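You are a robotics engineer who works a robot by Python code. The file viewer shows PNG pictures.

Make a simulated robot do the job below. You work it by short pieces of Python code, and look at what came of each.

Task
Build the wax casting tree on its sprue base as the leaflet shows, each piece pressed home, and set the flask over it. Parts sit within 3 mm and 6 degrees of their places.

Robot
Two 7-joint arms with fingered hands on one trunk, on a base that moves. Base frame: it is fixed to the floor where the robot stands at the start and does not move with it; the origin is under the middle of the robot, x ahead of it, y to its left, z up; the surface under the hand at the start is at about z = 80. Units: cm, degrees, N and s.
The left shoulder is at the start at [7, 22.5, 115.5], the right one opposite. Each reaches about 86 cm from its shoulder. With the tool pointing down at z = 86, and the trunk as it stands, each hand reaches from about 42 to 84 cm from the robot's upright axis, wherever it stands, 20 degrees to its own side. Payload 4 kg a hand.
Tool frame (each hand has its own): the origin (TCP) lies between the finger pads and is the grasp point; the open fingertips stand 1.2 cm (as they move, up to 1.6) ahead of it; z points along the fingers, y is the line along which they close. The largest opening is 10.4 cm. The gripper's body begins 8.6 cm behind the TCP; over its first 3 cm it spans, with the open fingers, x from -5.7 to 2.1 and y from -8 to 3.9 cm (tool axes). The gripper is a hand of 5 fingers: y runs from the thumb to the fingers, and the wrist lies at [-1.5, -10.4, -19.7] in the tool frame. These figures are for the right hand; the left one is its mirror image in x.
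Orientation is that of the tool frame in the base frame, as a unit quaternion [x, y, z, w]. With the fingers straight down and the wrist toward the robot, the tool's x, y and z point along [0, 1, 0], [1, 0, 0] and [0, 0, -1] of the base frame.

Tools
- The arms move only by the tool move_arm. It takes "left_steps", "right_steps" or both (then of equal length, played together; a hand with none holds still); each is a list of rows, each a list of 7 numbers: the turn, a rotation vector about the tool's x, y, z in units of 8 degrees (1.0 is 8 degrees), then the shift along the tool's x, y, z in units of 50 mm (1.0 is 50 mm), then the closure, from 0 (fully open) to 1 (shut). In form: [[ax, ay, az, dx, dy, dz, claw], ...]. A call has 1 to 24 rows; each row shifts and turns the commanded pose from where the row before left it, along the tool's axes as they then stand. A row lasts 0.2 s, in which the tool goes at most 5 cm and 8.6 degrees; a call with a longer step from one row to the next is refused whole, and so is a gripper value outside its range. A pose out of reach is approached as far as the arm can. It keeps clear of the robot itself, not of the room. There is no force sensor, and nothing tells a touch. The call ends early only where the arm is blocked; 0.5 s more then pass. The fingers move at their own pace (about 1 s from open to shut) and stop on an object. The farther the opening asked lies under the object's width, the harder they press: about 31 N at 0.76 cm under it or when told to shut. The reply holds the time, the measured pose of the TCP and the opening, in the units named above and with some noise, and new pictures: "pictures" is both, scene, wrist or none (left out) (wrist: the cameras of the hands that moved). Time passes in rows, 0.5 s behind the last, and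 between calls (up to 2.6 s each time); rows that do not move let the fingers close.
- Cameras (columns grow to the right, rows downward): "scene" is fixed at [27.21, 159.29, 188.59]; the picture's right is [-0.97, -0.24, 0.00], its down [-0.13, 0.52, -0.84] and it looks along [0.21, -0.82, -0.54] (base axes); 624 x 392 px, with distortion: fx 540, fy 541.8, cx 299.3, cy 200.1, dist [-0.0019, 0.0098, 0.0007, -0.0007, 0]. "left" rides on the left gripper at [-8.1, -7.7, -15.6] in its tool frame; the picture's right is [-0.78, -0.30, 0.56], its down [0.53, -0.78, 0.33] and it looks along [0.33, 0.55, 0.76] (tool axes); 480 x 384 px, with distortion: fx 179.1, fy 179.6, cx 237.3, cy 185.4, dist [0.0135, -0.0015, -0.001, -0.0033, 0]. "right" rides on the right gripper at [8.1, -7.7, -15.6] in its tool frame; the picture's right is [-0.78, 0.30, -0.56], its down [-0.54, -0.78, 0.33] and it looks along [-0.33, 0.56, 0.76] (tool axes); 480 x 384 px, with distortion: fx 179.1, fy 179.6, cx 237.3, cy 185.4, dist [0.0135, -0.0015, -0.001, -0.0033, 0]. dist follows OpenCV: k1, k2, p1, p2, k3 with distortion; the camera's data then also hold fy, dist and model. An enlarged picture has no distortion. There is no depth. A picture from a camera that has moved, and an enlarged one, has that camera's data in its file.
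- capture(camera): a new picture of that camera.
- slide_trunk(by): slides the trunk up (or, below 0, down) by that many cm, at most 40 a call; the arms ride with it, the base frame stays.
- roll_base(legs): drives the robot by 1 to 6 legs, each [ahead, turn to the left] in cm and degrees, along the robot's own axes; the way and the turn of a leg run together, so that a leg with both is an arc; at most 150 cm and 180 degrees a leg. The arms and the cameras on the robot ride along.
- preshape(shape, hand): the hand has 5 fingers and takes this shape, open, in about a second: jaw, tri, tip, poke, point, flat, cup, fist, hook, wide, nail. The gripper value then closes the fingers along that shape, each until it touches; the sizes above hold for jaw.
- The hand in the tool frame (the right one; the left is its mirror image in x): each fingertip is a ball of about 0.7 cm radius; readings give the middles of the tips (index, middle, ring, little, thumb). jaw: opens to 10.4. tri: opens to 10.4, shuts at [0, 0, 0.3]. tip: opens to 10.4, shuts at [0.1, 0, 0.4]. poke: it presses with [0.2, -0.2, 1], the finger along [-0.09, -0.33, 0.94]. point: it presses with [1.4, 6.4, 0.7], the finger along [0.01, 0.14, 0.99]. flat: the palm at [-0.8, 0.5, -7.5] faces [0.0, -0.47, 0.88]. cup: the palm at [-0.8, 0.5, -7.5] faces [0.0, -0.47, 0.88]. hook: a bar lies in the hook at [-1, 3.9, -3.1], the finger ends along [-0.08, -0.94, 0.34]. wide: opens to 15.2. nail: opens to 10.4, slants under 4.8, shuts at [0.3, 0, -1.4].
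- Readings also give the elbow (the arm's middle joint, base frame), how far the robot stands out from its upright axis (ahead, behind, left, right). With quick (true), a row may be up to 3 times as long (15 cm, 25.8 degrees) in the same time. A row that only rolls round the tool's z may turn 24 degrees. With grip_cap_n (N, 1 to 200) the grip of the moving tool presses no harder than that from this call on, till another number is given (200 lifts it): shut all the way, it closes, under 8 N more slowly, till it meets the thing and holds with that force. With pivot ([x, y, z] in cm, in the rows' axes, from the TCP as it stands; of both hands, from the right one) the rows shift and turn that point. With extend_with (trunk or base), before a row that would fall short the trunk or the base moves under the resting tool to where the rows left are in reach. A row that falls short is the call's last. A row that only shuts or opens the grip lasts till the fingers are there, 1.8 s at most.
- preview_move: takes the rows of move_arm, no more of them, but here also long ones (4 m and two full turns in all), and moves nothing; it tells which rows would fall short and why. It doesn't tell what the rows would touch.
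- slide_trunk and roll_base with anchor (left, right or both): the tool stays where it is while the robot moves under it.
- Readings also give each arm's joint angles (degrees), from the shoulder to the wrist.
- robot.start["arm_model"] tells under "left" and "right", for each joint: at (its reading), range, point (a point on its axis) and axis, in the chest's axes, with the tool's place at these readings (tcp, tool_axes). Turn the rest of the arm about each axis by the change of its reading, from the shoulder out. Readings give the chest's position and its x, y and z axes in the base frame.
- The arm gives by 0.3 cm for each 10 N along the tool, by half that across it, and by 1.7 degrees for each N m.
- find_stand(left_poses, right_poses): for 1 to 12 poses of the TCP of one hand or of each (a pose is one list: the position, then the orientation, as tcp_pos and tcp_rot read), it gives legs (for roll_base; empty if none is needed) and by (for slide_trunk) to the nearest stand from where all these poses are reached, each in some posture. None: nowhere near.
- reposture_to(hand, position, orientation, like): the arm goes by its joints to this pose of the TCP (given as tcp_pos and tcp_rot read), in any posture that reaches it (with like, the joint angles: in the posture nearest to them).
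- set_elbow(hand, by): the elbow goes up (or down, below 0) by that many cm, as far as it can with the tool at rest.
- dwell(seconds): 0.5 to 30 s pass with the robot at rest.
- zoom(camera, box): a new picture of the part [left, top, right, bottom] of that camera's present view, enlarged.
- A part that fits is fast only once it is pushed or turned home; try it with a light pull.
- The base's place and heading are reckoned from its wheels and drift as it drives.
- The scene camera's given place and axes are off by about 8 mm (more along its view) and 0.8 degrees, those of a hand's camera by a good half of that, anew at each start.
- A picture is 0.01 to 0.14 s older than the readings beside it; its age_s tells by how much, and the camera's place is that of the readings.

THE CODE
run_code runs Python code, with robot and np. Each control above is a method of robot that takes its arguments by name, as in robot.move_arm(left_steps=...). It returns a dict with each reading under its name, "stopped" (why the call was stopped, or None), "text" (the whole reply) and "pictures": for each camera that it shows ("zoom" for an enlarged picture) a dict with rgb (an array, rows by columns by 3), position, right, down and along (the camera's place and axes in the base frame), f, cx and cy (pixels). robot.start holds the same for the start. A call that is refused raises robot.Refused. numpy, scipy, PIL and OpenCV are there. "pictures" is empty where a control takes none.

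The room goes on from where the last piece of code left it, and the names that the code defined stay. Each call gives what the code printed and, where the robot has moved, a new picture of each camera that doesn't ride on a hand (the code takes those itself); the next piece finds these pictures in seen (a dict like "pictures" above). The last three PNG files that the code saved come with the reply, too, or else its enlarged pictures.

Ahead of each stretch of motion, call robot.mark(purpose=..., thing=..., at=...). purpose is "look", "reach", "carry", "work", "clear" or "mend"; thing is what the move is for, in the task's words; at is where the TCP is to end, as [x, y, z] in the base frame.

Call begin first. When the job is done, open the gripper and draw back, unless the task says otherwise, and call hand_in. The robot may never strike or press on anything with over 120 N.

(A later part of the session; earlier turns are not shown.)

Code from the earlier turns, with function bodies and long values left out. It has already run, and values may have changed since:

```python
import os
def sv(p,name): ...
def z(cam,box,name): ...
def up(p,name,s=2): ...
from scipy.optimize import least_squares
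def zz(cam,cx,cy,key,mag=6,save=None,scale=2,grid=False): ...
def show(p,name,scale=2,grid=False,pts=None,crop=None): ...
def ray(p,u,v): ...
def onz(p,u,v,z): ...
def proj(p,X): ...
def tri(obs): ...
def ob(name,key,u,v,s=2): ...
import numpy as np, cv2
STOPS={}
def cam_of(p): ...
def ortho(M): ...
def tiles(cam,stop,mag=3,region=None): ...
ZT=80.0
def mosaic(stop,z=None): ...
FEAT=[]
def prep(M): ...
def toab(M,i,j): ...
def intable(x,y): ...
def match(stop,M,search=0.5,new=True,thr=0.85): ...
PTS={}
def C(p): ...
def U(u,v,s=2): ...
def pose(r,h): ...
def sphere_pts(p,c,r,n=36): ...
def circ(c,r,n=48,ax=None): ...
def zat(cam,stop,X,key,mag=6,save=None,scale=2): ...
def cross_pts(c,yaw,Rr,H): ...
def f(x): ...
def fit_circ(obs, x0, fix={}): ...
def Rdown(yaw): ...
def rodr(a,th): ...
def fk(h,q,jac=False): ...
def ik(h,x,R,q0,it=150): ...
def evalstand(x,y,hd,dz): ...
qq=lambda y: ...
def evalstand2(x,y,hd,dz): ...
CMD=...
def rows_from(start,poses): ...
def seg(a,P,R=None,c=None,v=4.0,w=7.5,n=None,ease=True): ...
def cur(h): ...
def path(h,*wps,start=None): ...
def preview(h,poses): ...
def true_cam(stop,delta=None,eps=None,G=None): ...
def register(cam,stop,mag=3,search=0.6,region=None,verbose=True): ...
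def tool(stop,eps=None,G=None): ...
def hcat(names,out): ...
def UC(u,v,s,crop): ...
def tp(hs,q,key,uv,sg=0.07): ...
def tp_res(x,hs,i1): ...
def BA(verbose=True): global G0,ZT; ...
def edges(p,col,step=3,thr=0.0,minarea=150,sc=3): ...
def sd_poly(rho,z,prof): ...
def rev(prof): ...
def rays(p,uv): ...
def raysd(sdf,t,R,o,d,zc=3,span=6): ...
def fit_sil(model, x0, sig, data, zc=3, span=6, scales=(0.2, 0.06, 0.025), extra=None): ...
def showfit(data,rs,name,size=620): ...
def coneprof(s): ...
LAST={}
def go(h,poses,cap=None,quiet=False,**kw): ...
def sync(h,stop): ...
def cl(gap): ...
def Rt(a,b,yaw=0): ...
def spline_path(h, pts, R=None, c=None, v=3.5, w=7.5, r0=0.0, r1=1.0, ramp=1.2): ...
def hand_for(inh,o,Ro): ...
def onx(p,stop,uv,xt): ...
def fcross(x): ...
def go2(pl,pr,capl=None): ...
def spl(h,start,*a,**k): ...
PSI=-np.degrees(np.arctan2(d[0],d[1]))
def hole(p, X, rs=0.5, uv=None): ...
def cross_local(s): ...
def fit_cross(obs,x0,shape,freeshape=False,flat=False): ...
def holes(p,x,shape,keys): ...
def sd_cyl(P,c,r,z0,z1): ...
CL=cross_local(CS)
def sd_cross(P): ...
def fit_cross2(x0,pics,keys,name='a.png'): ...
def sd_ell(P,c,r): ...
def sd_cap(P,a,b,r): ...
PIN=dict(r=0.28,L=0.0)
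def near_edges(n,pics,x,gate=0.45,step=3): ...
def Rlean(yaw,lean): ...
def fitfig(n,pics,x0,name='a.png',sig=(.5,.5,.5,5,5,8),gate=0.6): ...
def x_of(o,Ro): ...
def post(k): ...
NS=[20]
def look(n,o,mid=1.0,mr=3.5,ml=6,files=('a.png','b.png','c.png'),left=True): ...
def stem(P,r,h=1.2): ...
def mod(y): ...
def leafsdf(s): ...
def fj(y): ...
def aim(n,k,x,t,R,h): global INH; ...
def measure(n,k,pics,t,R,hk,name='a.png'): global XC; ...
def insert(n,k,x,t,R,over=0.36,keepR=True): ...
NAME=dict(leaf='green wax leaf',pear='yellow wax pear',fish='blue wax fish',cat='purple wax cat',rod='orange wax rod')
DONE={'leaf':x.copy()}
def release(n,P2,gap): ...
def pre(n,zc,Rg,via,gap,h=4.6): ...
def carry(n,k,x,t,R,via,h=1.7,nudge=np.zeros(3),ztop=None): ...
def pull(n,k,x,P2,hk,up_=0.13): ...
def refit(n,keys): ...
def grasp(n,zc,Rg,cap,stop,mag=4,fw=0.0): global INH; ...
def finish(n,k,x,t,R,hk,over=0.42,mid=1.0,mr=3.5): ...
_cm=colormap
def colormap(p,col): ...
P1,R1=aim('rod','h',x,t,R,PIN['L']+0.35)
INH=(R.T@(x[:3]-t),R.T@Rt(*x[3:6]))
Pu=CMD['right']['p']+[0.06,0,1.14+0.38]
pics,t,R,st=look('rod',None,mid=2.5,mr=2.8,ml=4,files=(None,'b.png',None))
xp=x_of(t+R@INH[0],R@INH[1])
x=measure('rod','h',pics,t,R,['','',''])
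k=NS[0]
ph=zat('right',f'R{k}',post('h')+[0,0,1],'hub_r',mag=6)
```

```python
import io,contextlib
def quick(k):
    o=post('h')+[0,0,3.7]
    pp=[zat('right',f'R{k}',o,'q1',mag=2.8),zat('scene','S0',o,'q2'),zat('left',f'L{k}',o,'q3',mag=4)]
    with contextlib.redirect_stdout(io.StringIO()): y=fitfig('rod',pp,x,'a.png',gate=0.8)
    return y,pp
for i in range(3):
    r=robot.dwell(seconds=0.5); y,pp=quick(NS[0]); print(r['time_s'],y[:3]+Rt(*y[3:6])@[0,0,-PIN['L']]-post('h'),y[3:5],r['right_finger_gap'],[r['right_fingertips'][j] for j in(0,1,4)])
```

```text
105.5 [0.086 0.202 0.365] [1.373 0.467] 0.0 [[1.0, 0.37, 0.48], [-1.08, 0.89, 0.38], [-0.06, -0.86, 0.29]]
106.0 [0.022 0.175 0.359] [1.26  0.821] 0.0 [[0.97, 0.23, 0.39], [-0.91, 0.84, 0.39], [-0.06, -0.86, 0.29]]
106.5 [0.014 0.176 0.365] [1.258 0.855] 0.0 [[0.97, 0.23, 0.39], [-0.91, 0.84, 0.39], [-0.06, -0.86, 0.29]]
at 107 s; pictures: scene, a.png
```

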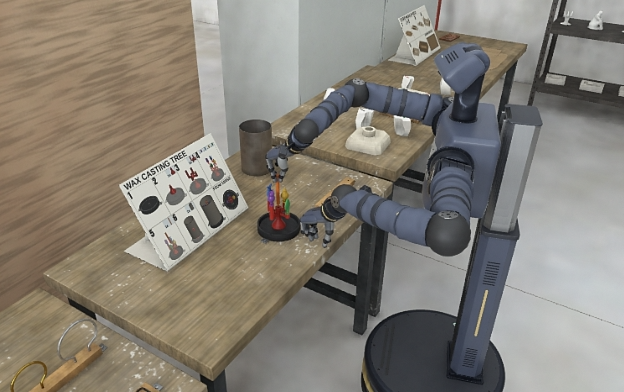

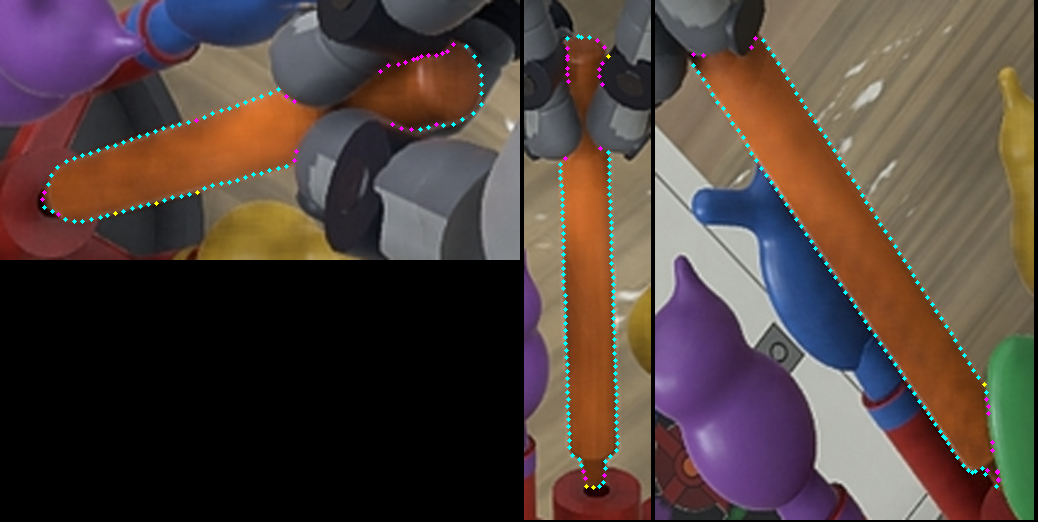

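```python
x=y.copy(); Pc=CMD['right']['p']+[-0.005,-0.17,-0.22]
go('right',path('right',dict(P=Pc,n=2),dict(P=Pc,n=2)),quiet=True)
pics,t,R,st=look('rod',None,mid=2.5,mr=2.8,ml=4,files=(None,'b.png',None))
x=fitfig('rod',pics,x-[0,0.17,0.22,0,0,0]); print(x[:3]+Rt(*x[3:6])@[0,0,-PIN['L']]-post('h'),x[3:5],[LAST['right']['right_fingertips'][j] for j in(0,1,4)])
```

```text
matched (79, 0) (80, 0)
matched (68, 0) (68, 0)
tool [69.8   13.821 99.949] cmd [69.773 13.778 99.867] diff [0.028 0.043 0.083] peg [69.855 13.78  82.62 ]
fit [ 69.867  13.727  90.102   1.273   0.821 -19.148] 
 +- [0.01  0.014 0.025 0.14  0.101 0.   ] inl 298 / 395 rms 0.014
fit [ 69.868  13.727  90.101   1.272   0.816 -19.148] 
 +- [0.01  0.014 0.032 0.142 0.105 0.   ] inl 298 / 339 rms 0.014
[0.007 0.002 0.118] [1.272 0.816] [[0.97, 0.23, 0.39], [-0.91, 0.84, 0.39], [-0.06, -0.86, 0.29]]
at 107 s; pictures: scene, b.png, a.png
```

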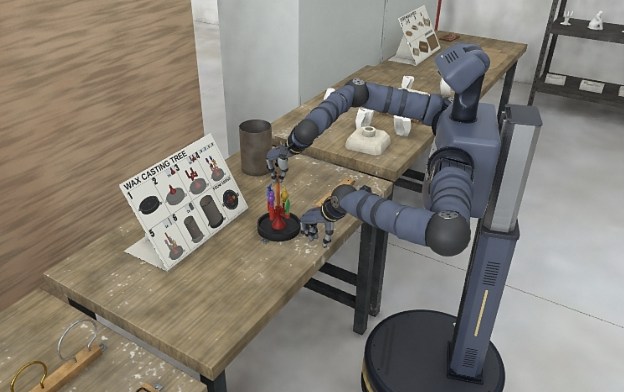

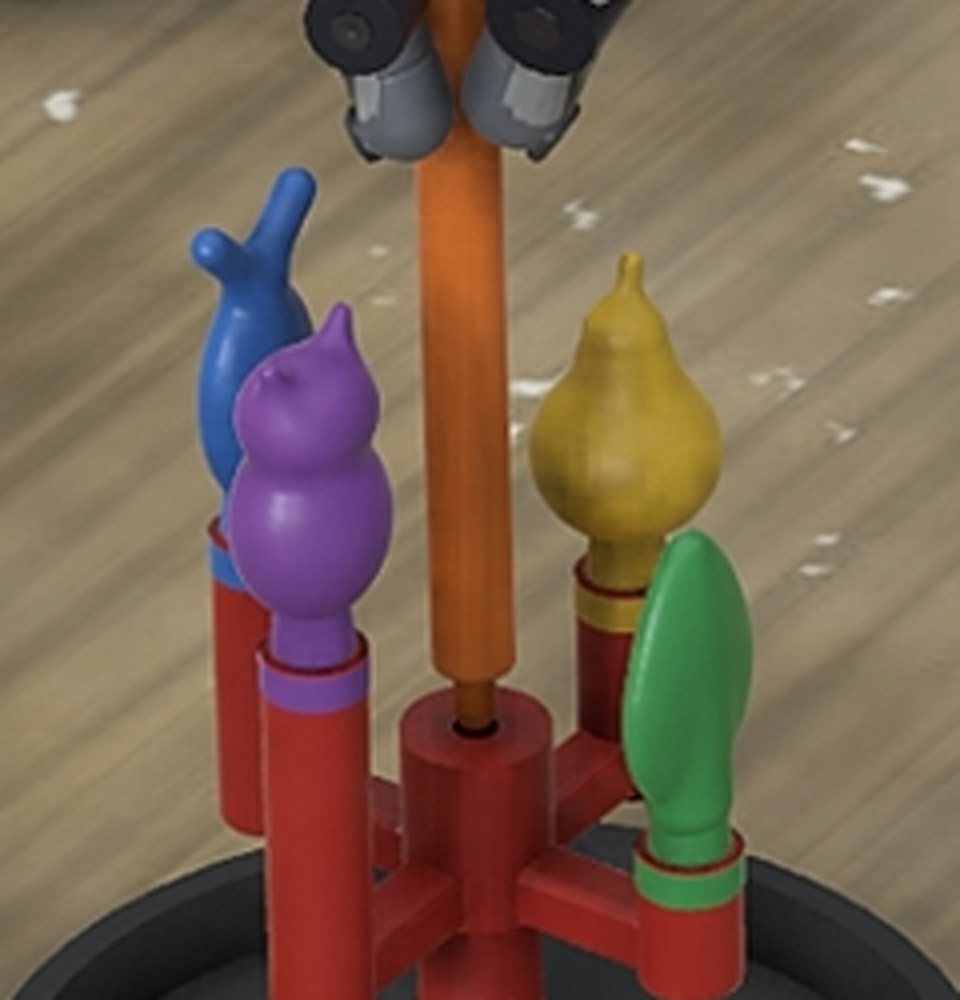

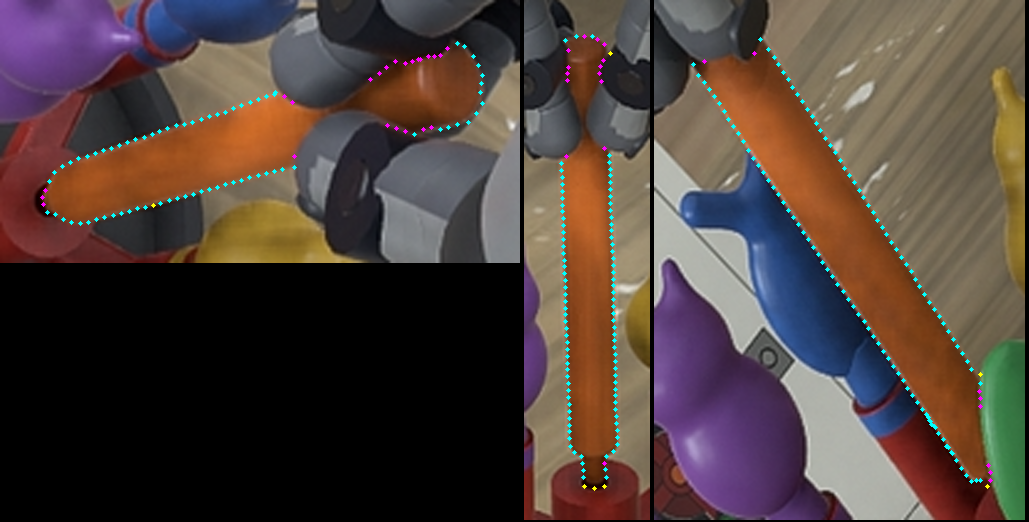

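```python
robot.mark(purpose="work",thing=NAME['rod'],at=[69.7,14.0,98.9])
INH=(R.T@(x[:3]-t),R.T@Rt(*x[3:6])); CMD['right']['p']=t.copy(); CMD['right']['R']=R.copy()
r=go('right',path('right',dict(P=t-[0,0,0.5],n=2)),quiet=True)
y,pp=quick(NS[0]) if False else (None,None)
q=zat('scene','S0',post('h')+[0,0,3],'q4'); 
with contextlib.redirect_stdout(io.StringIO()): y=fitfig('rod',[q],x-[0,0,0.4,0,0,0],'a.png',sig=(.03,.03,.5,.3,.3,0),gate=0.6)
print('tcp z err',r['right_tcp_pos'][2]-CMD['right']['p'][2],'foot',y[2]-post('h')[2])
if y[2]-post('h')[2]<0.72:
    P2,R1=hand_for(INH,post('h'),Rt(0,0,x[5]))
    go('right',path('right',dict(P=P2+[0,0,0.2],R=R1,n=2),dict(P=P2-[0,0,0.5],n=3),dict(P=P2-[0,0,0.5],n=1)))
    pics,t,R,st=look('rod',None,mid=3,mr=2.8,ml=4,files=(None,'b.png','c.png'))
    x=measure('rod','h',pics,t,R,['','',''])
```

```text
tcp z err -0.039027862302759786 foot 0.411669282707706
t 109.5 tcp [69.82 13.92 98.79] err [ 0.18  -0.138  0.376] rot err [-0.015 -0.387 -0.119] gap 0.04 
 tips [[0.8, 0.04, 0.27], [-0.86, 0.77, 0.46], [-2.42, -0.42, -6.54], [-3.71, -0.5, -7.13], [-0.08, -0.91, 0.24]] 
 q [99.2, -1.8, -98.5, 75.6, -117.7, 91.7, -84.8] elbow [49.66, -11.83, 121.07] chest [10.07, 7.98, 115.97]
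matched (73, 0) (73, 0)
matched (67, 0) (67, 0)
tool [69.662 14.035 98.827] cmd [69.64  14.058 98.414] diff [ 0.023 -0.023  0.414] peg [69.854 13.78  82.621]
fit [ 69.836  13.813  89.026   0.028   0.134 -19.223] 
 +- [0.012 0.017 0.029 0.17  0.125 0.   ] inl 253 / 362 rms 0.014
fit [ 69.834  13.817  89.021   0.071   0.157 -19.223] 
 +- [0.013 0.018 0.03  0.176 0.127 0.   ] inl 254 / 302 rms 0.015
foot-post [-0.013  0.073 -0.051] tip-post [-0.016  0.074 -0.962] tilt [0.071 0.157] yaw -19.2
at 110 s; pictures: scene, b.png, c.png, a.png
```

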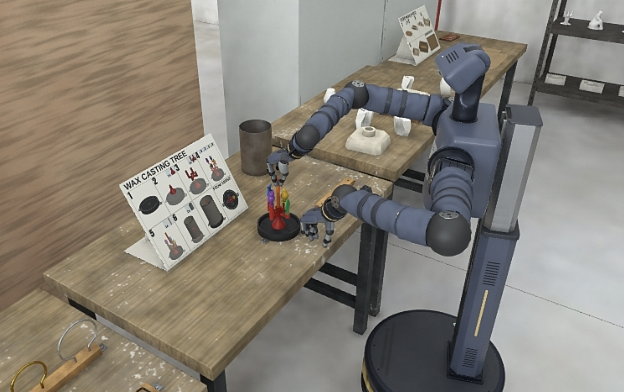

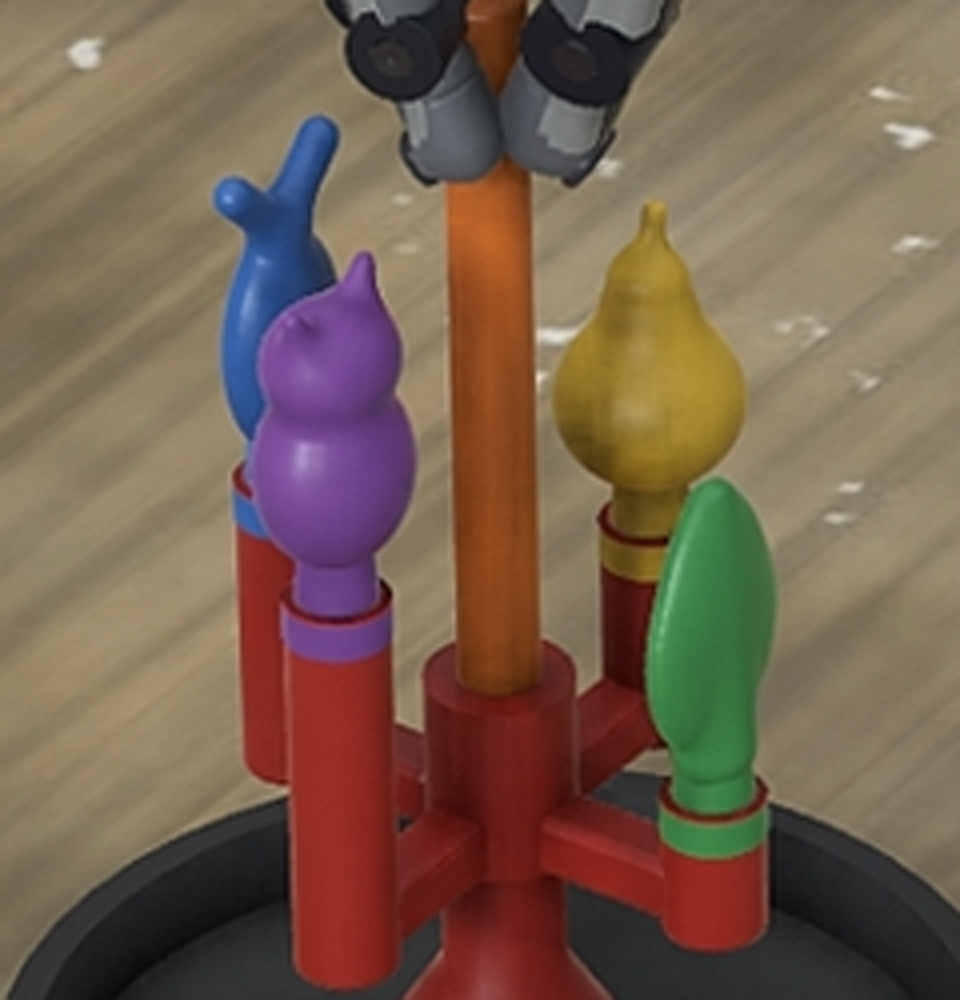

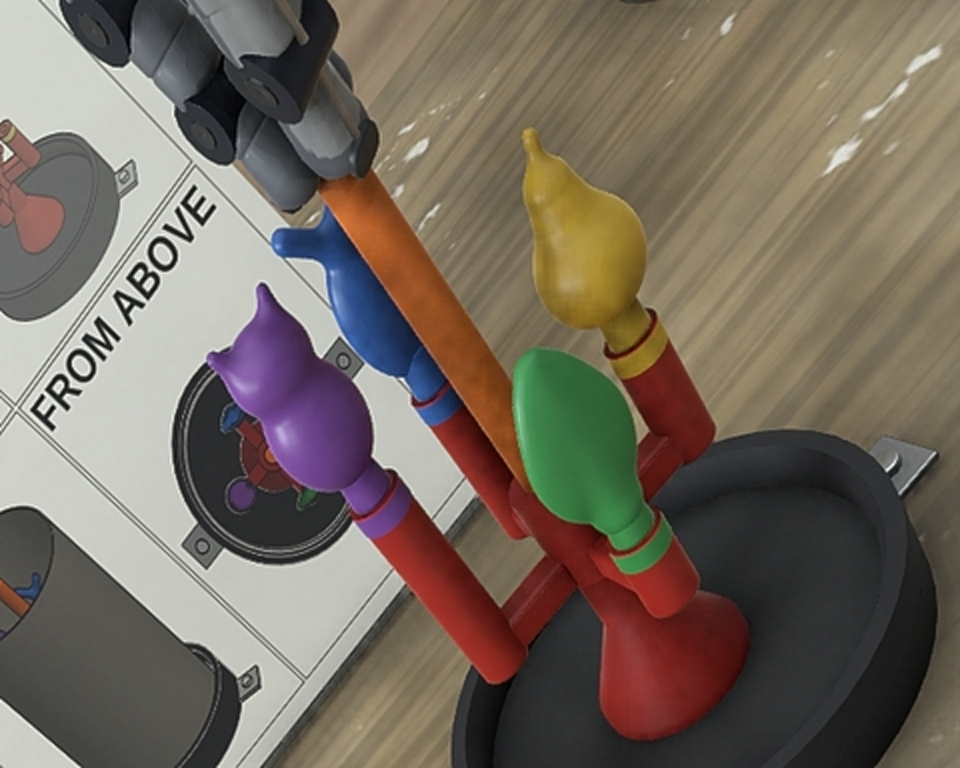

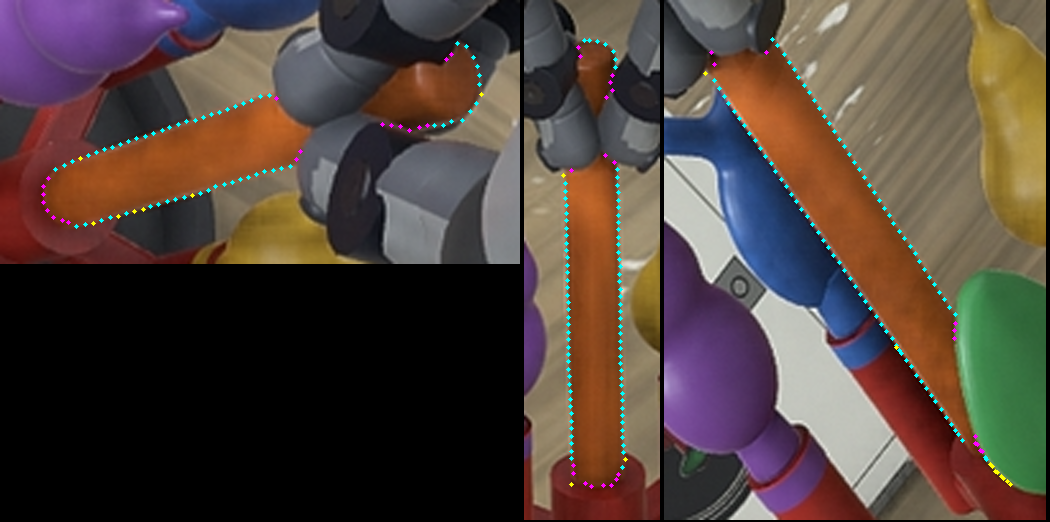

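```python
ok=pull('rod','h',x,P2,['','',''],up_=0.15)
if ok:
    release('rod',P2-[0,0,0.04],3.0)
    go('right',path('right',dict(P=P2+[0,0,1.5],n=1),dict(P=P2+[0.5,-1,6.0],n=2)),quiet=True)
    robot.mark(purpose="reach",thing="flask",at=[90,-25.2,97.5])
    r=robot.preshape(shape='wide',hand='right'); CMD['right']['c']=0.0; LAST['right']=r; print(r['right_finger_gap'],r['right_fingertips'])
    register('right','R38',search=0.6); t,R=tool('R38')
    tips=np.array(r['right_fingertips'])@R.T+t
    q=zat('scene','S0',t+[0,0,3],'s38_hand'); show(q,'a.png',2,pts=np.vstack([sphere_pts(q,c,0.7) for c in tips]))
    up(robot.capture(camera='right')['pictures']['right'],'b.png')
```

```text
matched (76, 0) (75, 0)
matched (68, 0) (68, 0)
tool [69.644 14.094 98.931] cmd [69.64  14.058 99.064] diff [ 0.004  0.036 -0.133] peg [69.856 13.779 82.617]
fit [ 69.844  13.8    89.029   0.179   0.276 -19.103] 
 +- [0.013 0.016 0.033 0.166 0.133 0.   ] inl 286 / 386 rms 0.012
fit [ 69.843  13.803  89.015   0.216   0.288 -19.103] 
 +- [0.014 0.017 0.033 0.176 0.143 0.   ] inl 288 / 336 rms 0.013
foot-post [-0.004  0.059 -0.057] tip-post [-0.009  0.062 -0.968] tilt [0.216 0.288] yaw -19.1
rise -0.006 pull N 4.4
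gap 3.19
14.91 [[0.58, 8.05, -1.32], [-1.09, 8.16, -1.15], [-2.9, 7.75, -1.36], [-4.59, 7.02, -2.86], [-0.13, -8.27, -1.29]]
ZT 80.066 +- 0.033 G [ 0.082  0.121 -0.152] 165 features; peg [69.857 13.778 82.618]
L42 68 med 0.2 [-0.096 -0.05  -0.005  0.037  0.022  0.021]
matched (80, 0) (80, 1)
at 114 s; pictures: scene, c.png, a.png, b.png
```

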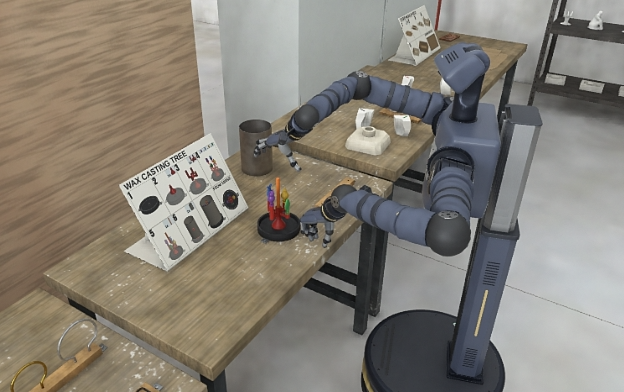

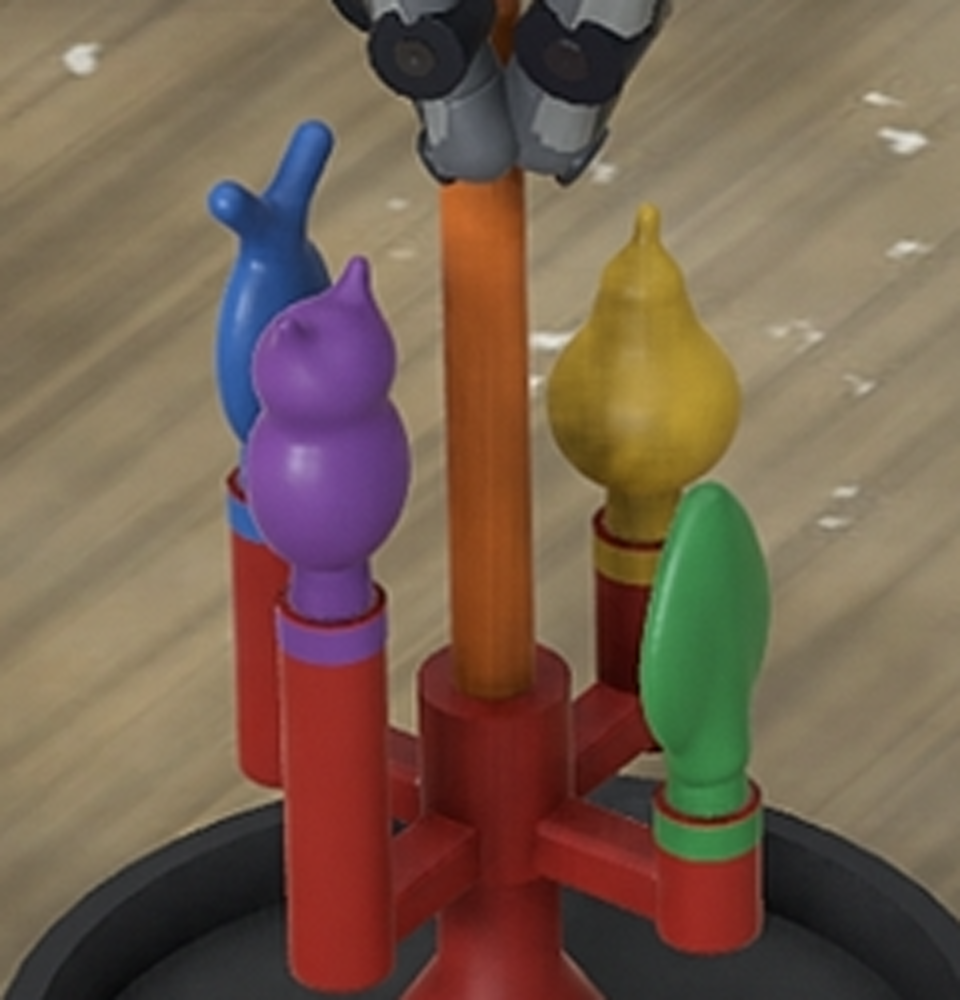

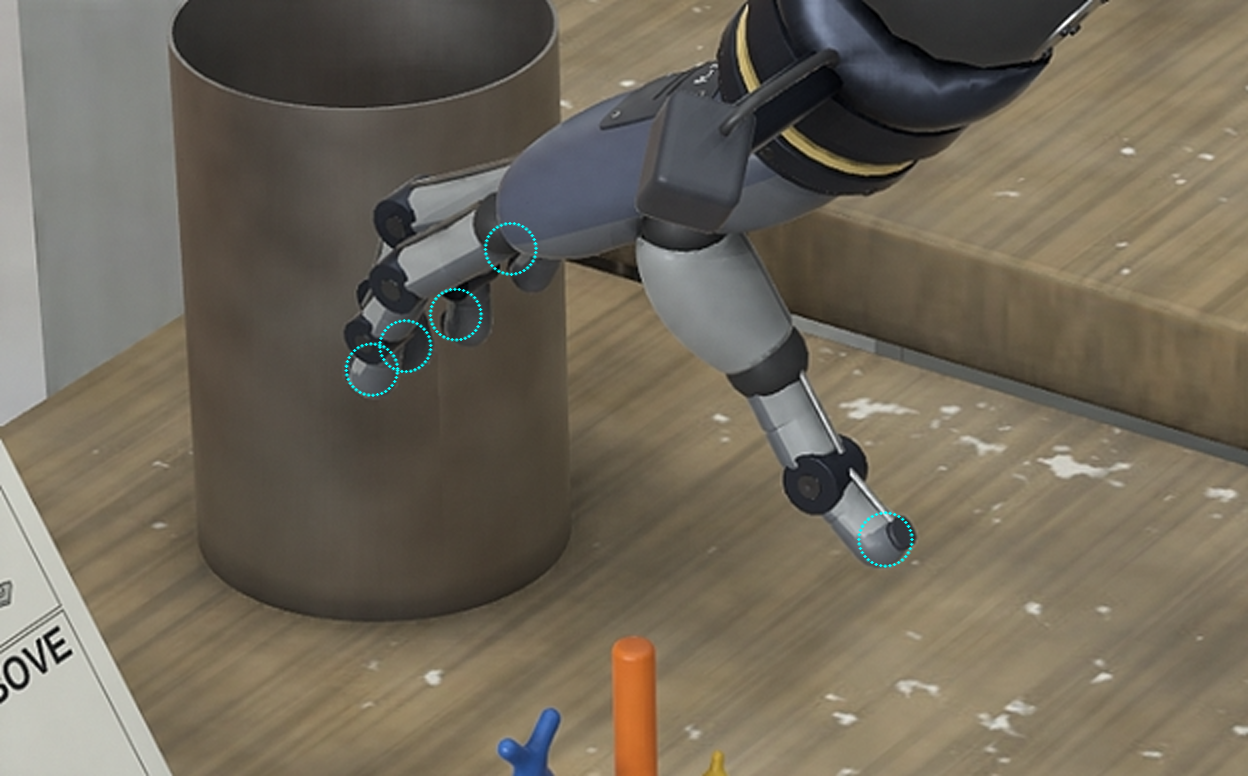

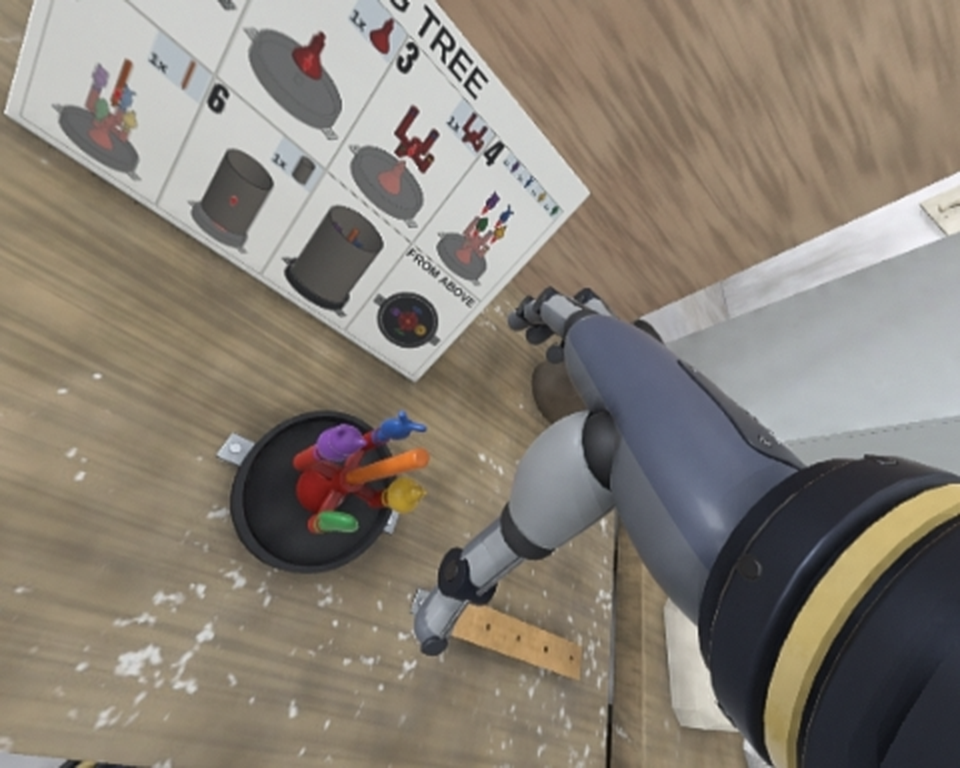

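```python
q=C('s38_hand')
for n,uv,xt in [('th IP',(810,485),0.7),('th MCP',(767,362),0),('idx DIP',(358,332),1.3),('idx PIP',(392,288),1.4)]: print(n,onx(q,'R38',U(*uv),xt))
sf,rf=C('s_flask'),C('r_flask')
ft,_=fit_circ([(sf,[U(414,178),U(580,104),U(739,168),U(575,240),U(480,229),U(680,222)]),(rf,[U(455,190),U(560,60),U(815,340),U(500,335),U(600,440),U(700,120)])],[90,-25,99,6.4])
fb,_=fit_circ([(sf,[U(441,608),U(500,653),U(590,665),U(700,643),U(747,598)]),(rf,[U(138,490),U(160,580),U(230,662),U(335,697)])],[90,-25,80,6.4],{2:ZT}); print(ft,fb,ZT)
FL=np.array([(ft[0]+fb[0])/2,(ft[1]+fb[1])/2,ZT]); FH=ft[2]-ZT
def Rpitch(yaw,a): return Rdown(yaw)@rodr([1,0,0],np.radians(a))
Rf=Rpitch(-3,4.5); print(Rf[:,1]); RIM=np.array([-0.4,0,-2.0])
Gf=FL+[0,0,FH]-Rf@RIM; print(Gf)
for dx in (0,5,7,9):
    s=''
    for pp in [Gf+[0,0,4],Gf,Gf+[0,0,4]-[1,0,0],[80,-17,111],[73,-4,119],[69.85,14.2,119],[69.85,14.2,98.4]]:
        qq_,e,mg,el=ik('right',np.array(pp)-[10.15+dx,8,115.6],Rf,LAST['right']['right_joint angles'],120); s+=f' {mg:.0f}(q4 {qq_[3]:.0f} q6 {qq_[5]:.0f})' if e<0.004 else ' X'
    print(dx,s)
pt=[zat('scene','S0',post('h')+[0,0,3],'tree_s',save='a.png'),zat('right','R38',post('h')+[0,0,3],'tree_r',mag=3.5,save='b.png')]
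```

```text
th IP [ 0.7   -6.467 -2.807]
th MCP [ 0.    -4.683 -5.63 ]
idx DIP [ 1.3    7.863 -2.959]
idx PIP [ 1.4    6.526 -4.86 ]
[ 89.982 -25.375  99.049   6.438] [ 90.004 -25.392  80.066   6.42 ] 80.06608237251322
[ 0.996 -0.052 -0.078]
[ 89.857 -24.976  97.055]
0  X X X 26(q4 64 q6 75) 31(q4 74 q6 84) 23(q4 62 q6 85) 28(q4 79 q6 75)
5  10(q4 47 q6 63) 12(q4 49 q6 59) 13(q4 52 q6 63) 34(q4 80 q6 77) 30(q4 87 q6 85) 27(q4 75 q6 85) 30(q4 91 q6 77)
7  15(q4 57 q6 63) 17(q4 58 q6 59) 17(q4 61 q6 64) 36(q4 86 q6 78) 29(q4 92 q6 86) 29(q4 79 q6 86) 30(q4 95 q6 78)
9  19(q4 64 q6 64) 21(q4 65 q6 60) 21(q4 68 q6 64) 36(q4 91 q6 79) 29(q4 96 q6 86) 29(q4 83 q6 86) 31(q4 99 q6 79)
at 114 s; pictures: a.png, b.png
```

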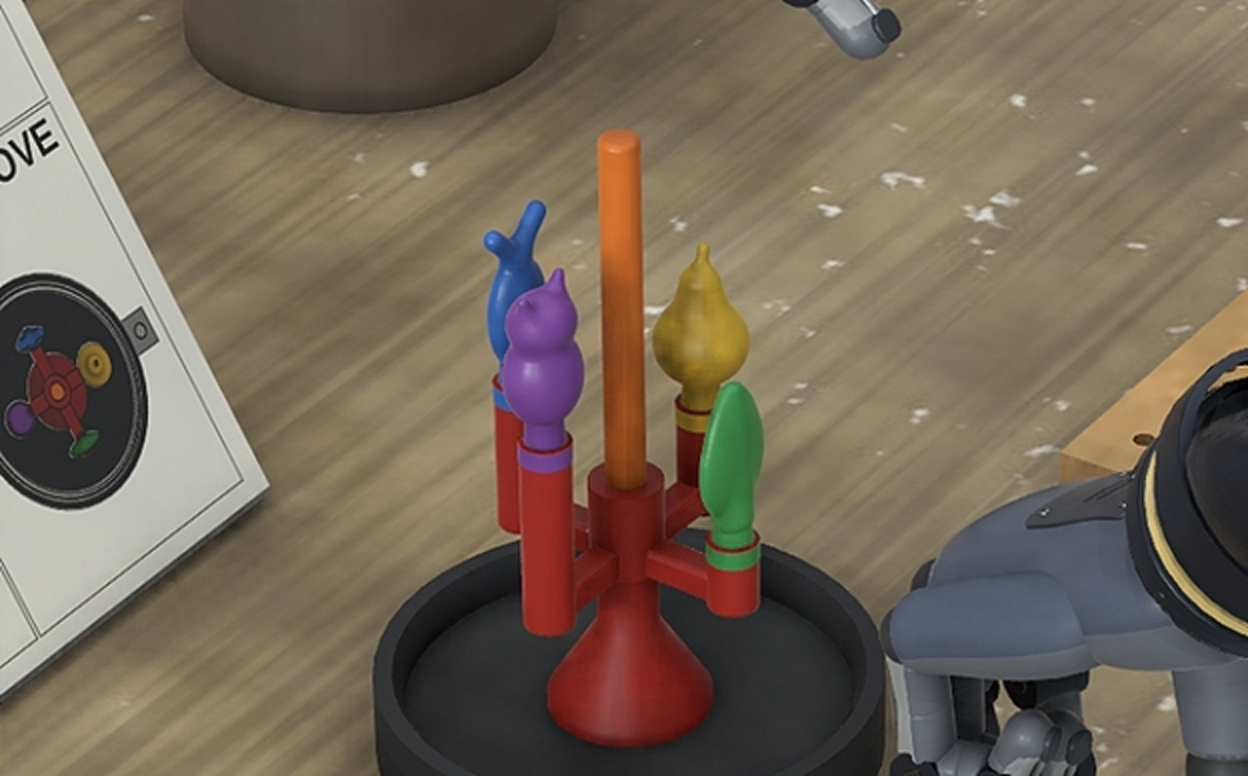

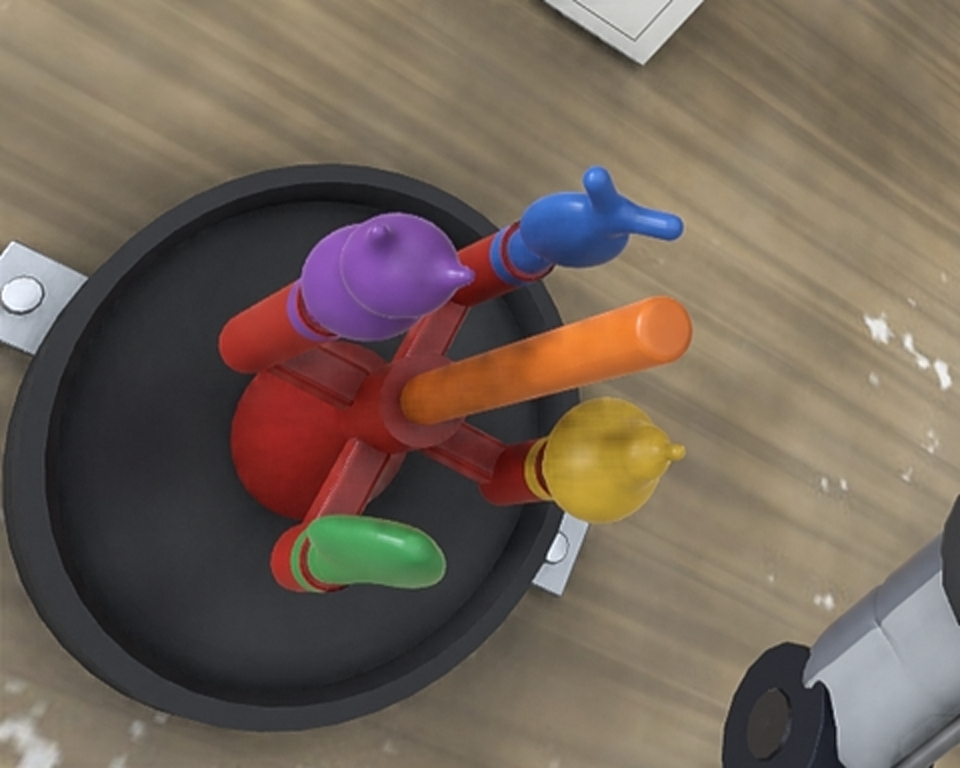

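```python
for F in FEAT:
    for s in list(F['obs']):
        o_,R_=true_cam(s); d_=R_@np.r_[F['obs'][s],1]
        if np.linalg.norm((o_+d_*(ZT-o_[2])/d_[2])[:2]-F['xy'])>0.15 and len(F['obs'])>1: del F['obs'][s]
register('left','LA',search=0.5,verbose=False)
pt=[C('tree_r'),C('tree_s'),zat('left','LA',post('h')+[0,0,3],'tree_l',mag=4)]
for n,k in [('leaf','g'),('pear','y'),('fish','b'),('cat','p'),('rod','h')]:
    with contextlib.redirect_stdout(io.StringIO()): y=fitfig(n,pt,DONE[n],'t9.png',gate=0.25)
    ideal=np.r_[PTS['peg'][:2],ZT+6.2]+Rt(0,0,PSI)@CL[k]; print(n,'from ideal',y[:3]-ideal,'tilt',y[3:5],'yaw',round(y[5]-PSI,1))
os.remove('t9.png')
Rf=Rpitch(-3,5.0); RIM=np.array([-0.4,0.25,-1.6]); Gf=FL+[0,0,FH]-Rf@RIM
robot.mark(purpose="reach",thing="flask",at=[float(v) for v in Gf])
r=robot.roll_base(legs=[[6.5,0]],anchor='left'); print(r['stopped'],r['robot x, y, heading'],r['left_tcp_pos'],r['left_joint angles'],r['right_tcp_pos'])
def locate(cam,stop,search=0.8,mag=3):
    tiles(cam,stop,mag)
    for sr_ in (search,0.3):
        M=mosaic(stop); match(stop,M,search=sr_,new=False); fs=[F for F in FEAT if stop in F['obs'] and len(F['obs'])>2]
        P=np.array([[*F['xy'],ZT] for F in fs]); ab=np.array([F['obs'][stop] for F in fs])
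        for F in FEAT: F['obs'].pop(stop,None)
        def f(e):
            o_,R_=true_cam(stop,None,e); Q=(P-o_)@R_; return np.r_[((Q[:,:2]-ab*Q[:,2:])/0.01).ravel(),e/[.3,.3,.3,.3,.3,.3]]
        s=least_squares(f,STOPS[stop].get('eps',np.zeros(6)),loss='soft_l1'); STOPS[stop]['eps']=s.x
    print(stop,len(fs),'med',round(float(np.median(abs(s.fun))),2),s.x); return tool(stop)
locate('right','RF0'); sync('right','RF0')
```

```text
matched (69, 0) (68, 0)
leaf from ideal [ 0.009  0.09  -0.043] tilt [0.337 0.652] yaw -1.1
pear from ideal [-0.097  0.014 -0.05 ] tilt [ 0.118 -0.043] yaw -0.7
fish from ideal [-0.058 -0.096 -0.048] tilt [0.399 0.247] yaw -1.1
cat from ideal [ 0.043  0.04  -0.041] tilt [1.742 1.033] yaw -1.4
rod from ideal [-0.019  0.026 -0.025] tilt [0.147 0.048] yaw -0.1
None [16.83, 8.18, -0.3] [51.11, 37.8, 95.97] [22.5, 117.9, -38.0, 143.0, 92.8, -25.0, 5.0] [76.93, 13.02, 104.76]
RF0 44 med 0.57 [ 0.013  0.135  0.031 -0.05   0.012  0.066]
seen tool [ 76.627  12.973 104.815] minus cmd [ 6.487 -0.085 -0.098] rot [-0.013 -0.104 -0.085]
at 116 s; pictures: scene, 1010_zoom.png, 1011_zoom.png, 1012_zoom.png
```

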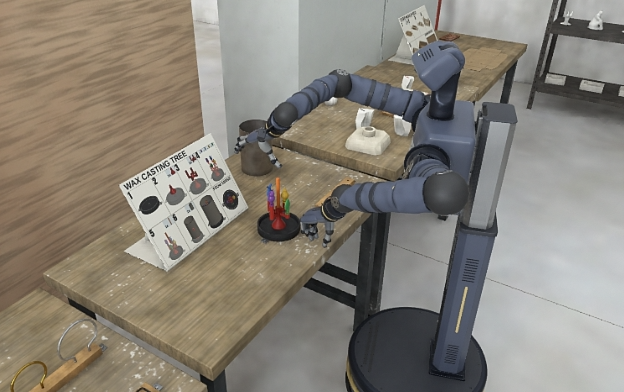

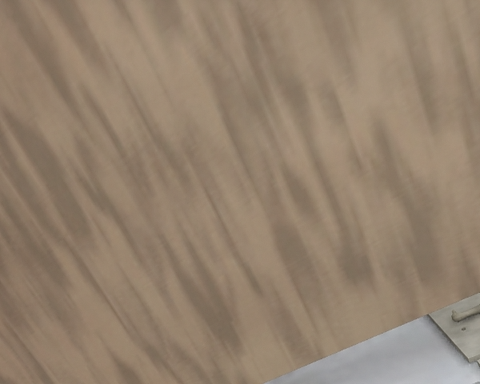

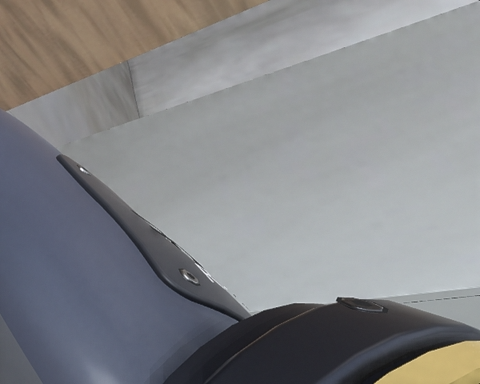

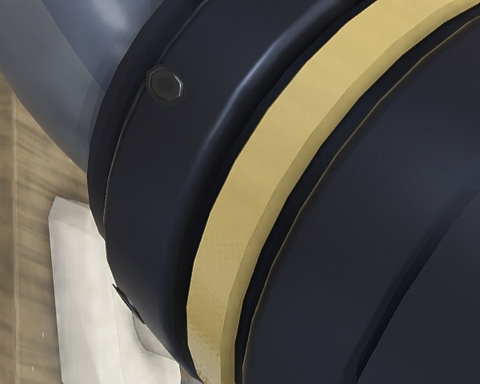

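```python
ps=spline_path('right',[[79,-6,105],Gf+[0,0,5.5],Gf+[0,0,1.6]],R=Rf,r0=0.0,r1=0.8); ps+=[ps[-1]]; tx=preview('right',ps); print(len(ps),tx[:250]); assert tx.startswith('every')
r=go('right',ps)
t,R=locate('right','RF1'); sync('right','RF1')
top=FL+[0,0,FH]; tips=np.array(r['right_fingertips'])@R.T+t
q=zat('scene','S0',top+[0,0,1],'sf1'); show(q,'a.png',2,pts=np.vstack([proj(q,circ(top,6.43,72))]+[sphere_pts(q,c,0.7,16) for c in tips]))
p=zat('right','RF1',top,'rf1',mag=2); show(p,'b.png',2,pts=np.vstack([proj(p,circ(top,6.43,72)),proj(p,circ(FL,6.43,72))]))
```

```text
16 every row is in reach
right fingertips at the last pose, as now bent (base frame): [[98.1, -24.8, 99.8], [98.1, -26.5, 99.8], [98.0, -28.1, 100.1], [97.6, -30.0, 102.2], [81.5, -24.6, 101.4]]
t 120.0 tcp [ 89.83 -24.86  99.17] err [0.204 0.104 0.093] rot err [-0.054  0.107 -0.159] gap 15.16 
 tips [[0.63, 8.2, -1.39], [-1.11, 8.33, -1.42], [-2.68, 8.28, -1.7], [-4.53, 7.86, -3.81], [-0.09, -8.35, -1.49]] 
 q [93.8, 36.6, -90.3, 53.9, -100.3, 63.6, -157.6] elbow [50.88, -33.03, 118.07] chest [16.7, 7.94, 115.99]
RF1 17 med 0.52 [ 0.01   0.219 -0.06  -0.043 -0.049 -0.018]
seen tool [ 89.617 -24.774  99.178] minus cmd [-0.009  0.189  0.1  ] rot [-0.02   0.063 -0.235]
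at 120 s; pictures: scene, a.png, b.png
```

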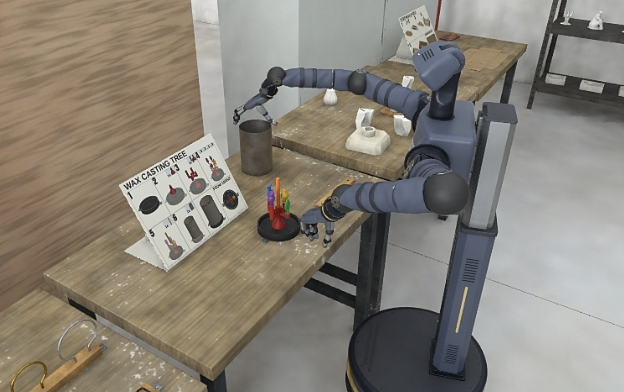

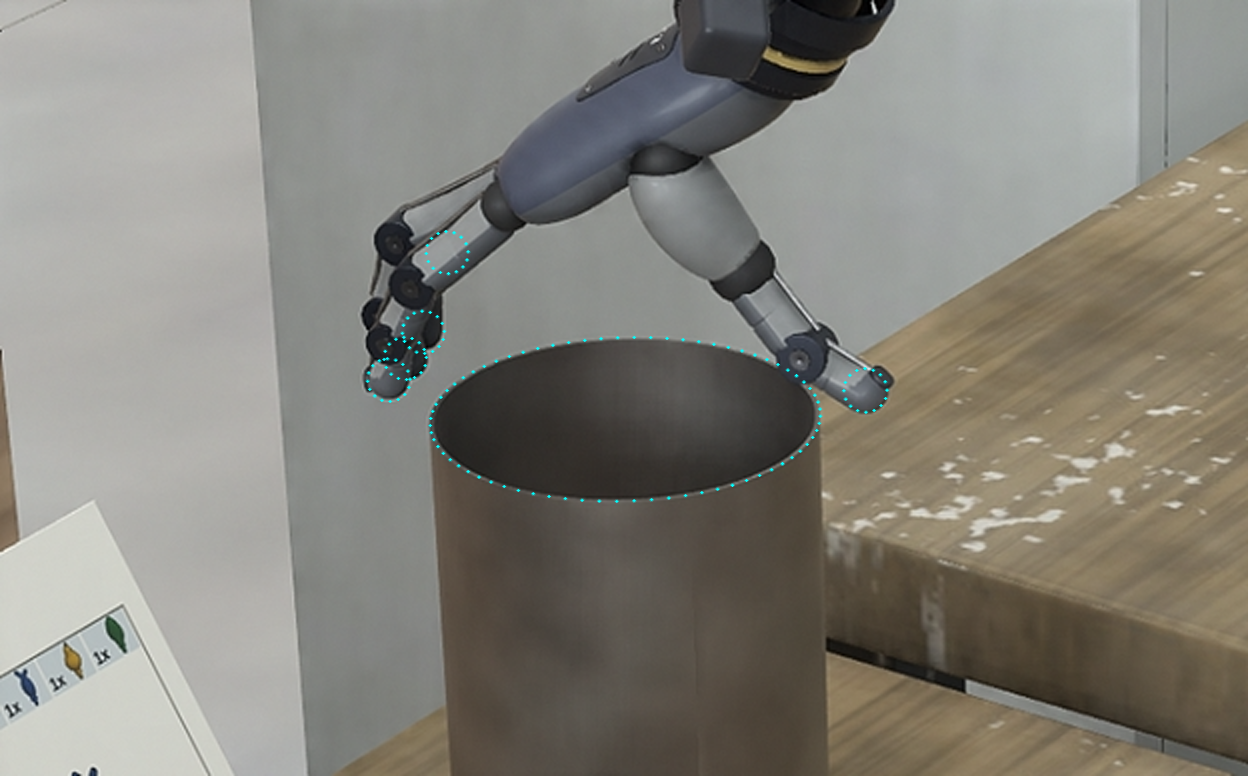

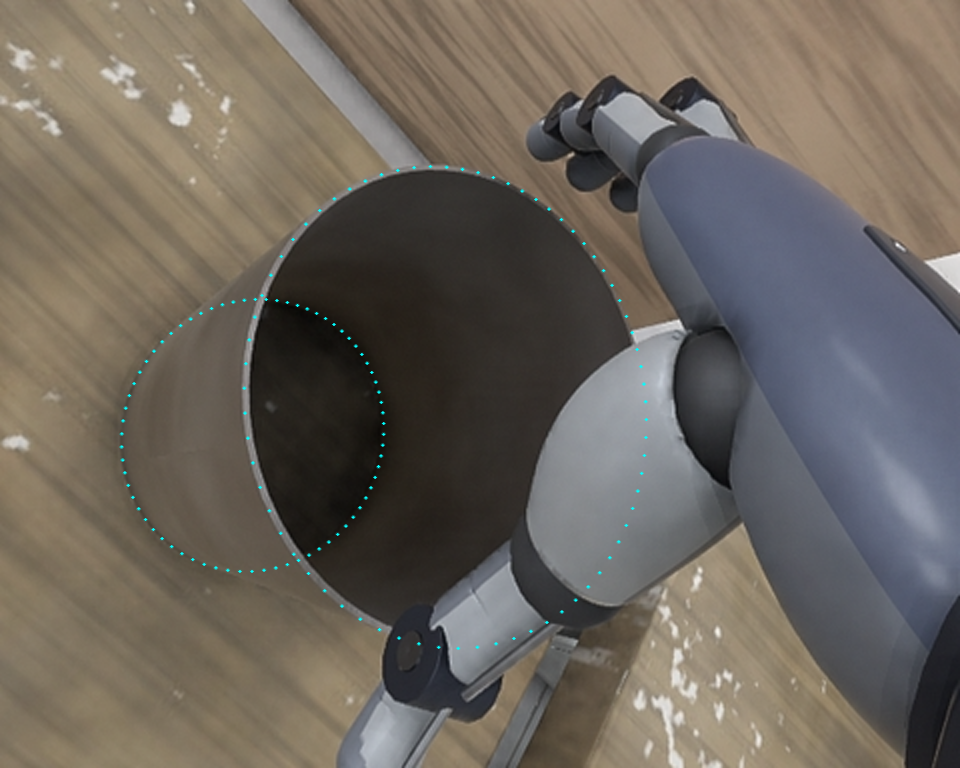

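```python
ps=path('right',dict(P=Gf,R=Rf,n=2,c=0.05),dict(P=Gf,n=1),dict(P=Gf,c=1.0,n=1))
r=go('right',ps,cap=31)
t,R=locate('right','RF2'); print(t-Gf)
tips=np.array(r['right_fingertips'])@R.T+t; print('tips rel rim',tips-top,np.hypot(*(tips-top)[:,:2].T))
q=zat('scene','S0',top+[0,0,-5],'sf2',mag=5); show(q,'a.png',2,pts=np.vstack([proj(q,circ(top,6.43,72)),proj(q,circ(FL,6.43,72))]))
p=zat('right','RF2',top-[1,0,0],'rf2',mag=1.7); show(p,'b.png',2,pts=np.vstack([proj(p,circ(top,6.43,72)),proj(p,circ(FL,6.43,72))]))
q=zat('scene','S0',top,'sf2b'); show(q,'c.png',4,crop=(170,110,460,270))
```

```text
t 122.5 tcp [ 89.92 -25.23  97.42] err [ 0.294 -0.266 -0.057] rot err [0.046 0.024 0.322] gap 12.95 
 tips [[0.6, 7.2, -0.74], [-1.25, 7.21, -0.33], [-2.84, 6.78, -0.48], [-4.34, 6.38, -2.38], [-0.01, -6.73, -0.29]] 
 q [92.2, 36.9, -90.4, 53.9, -100.4, 61.8, -158.3] elbow [50.85, -33.17, 116.84] chest [16.67, 7.94, 116.0]
RF2 13 med 0.41 [-0.121  0.098  0.009  0.035  0.068  0.124]
[-0.038 -0.068  0.064]
tips rel rim [[ 6.852  0.613 -1.4  ]
 [ 6.74  -1.235 -1.806]
 [ 6.25  -2.803 -1.616]
 [ 5.948 -4.287  0.314]
 [-7.078  0.656 -0.633]] [6.879 6.852 6.85  7.332 7.108]
at 122 s; pictures: scene, a.png, b.png, c.png
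```

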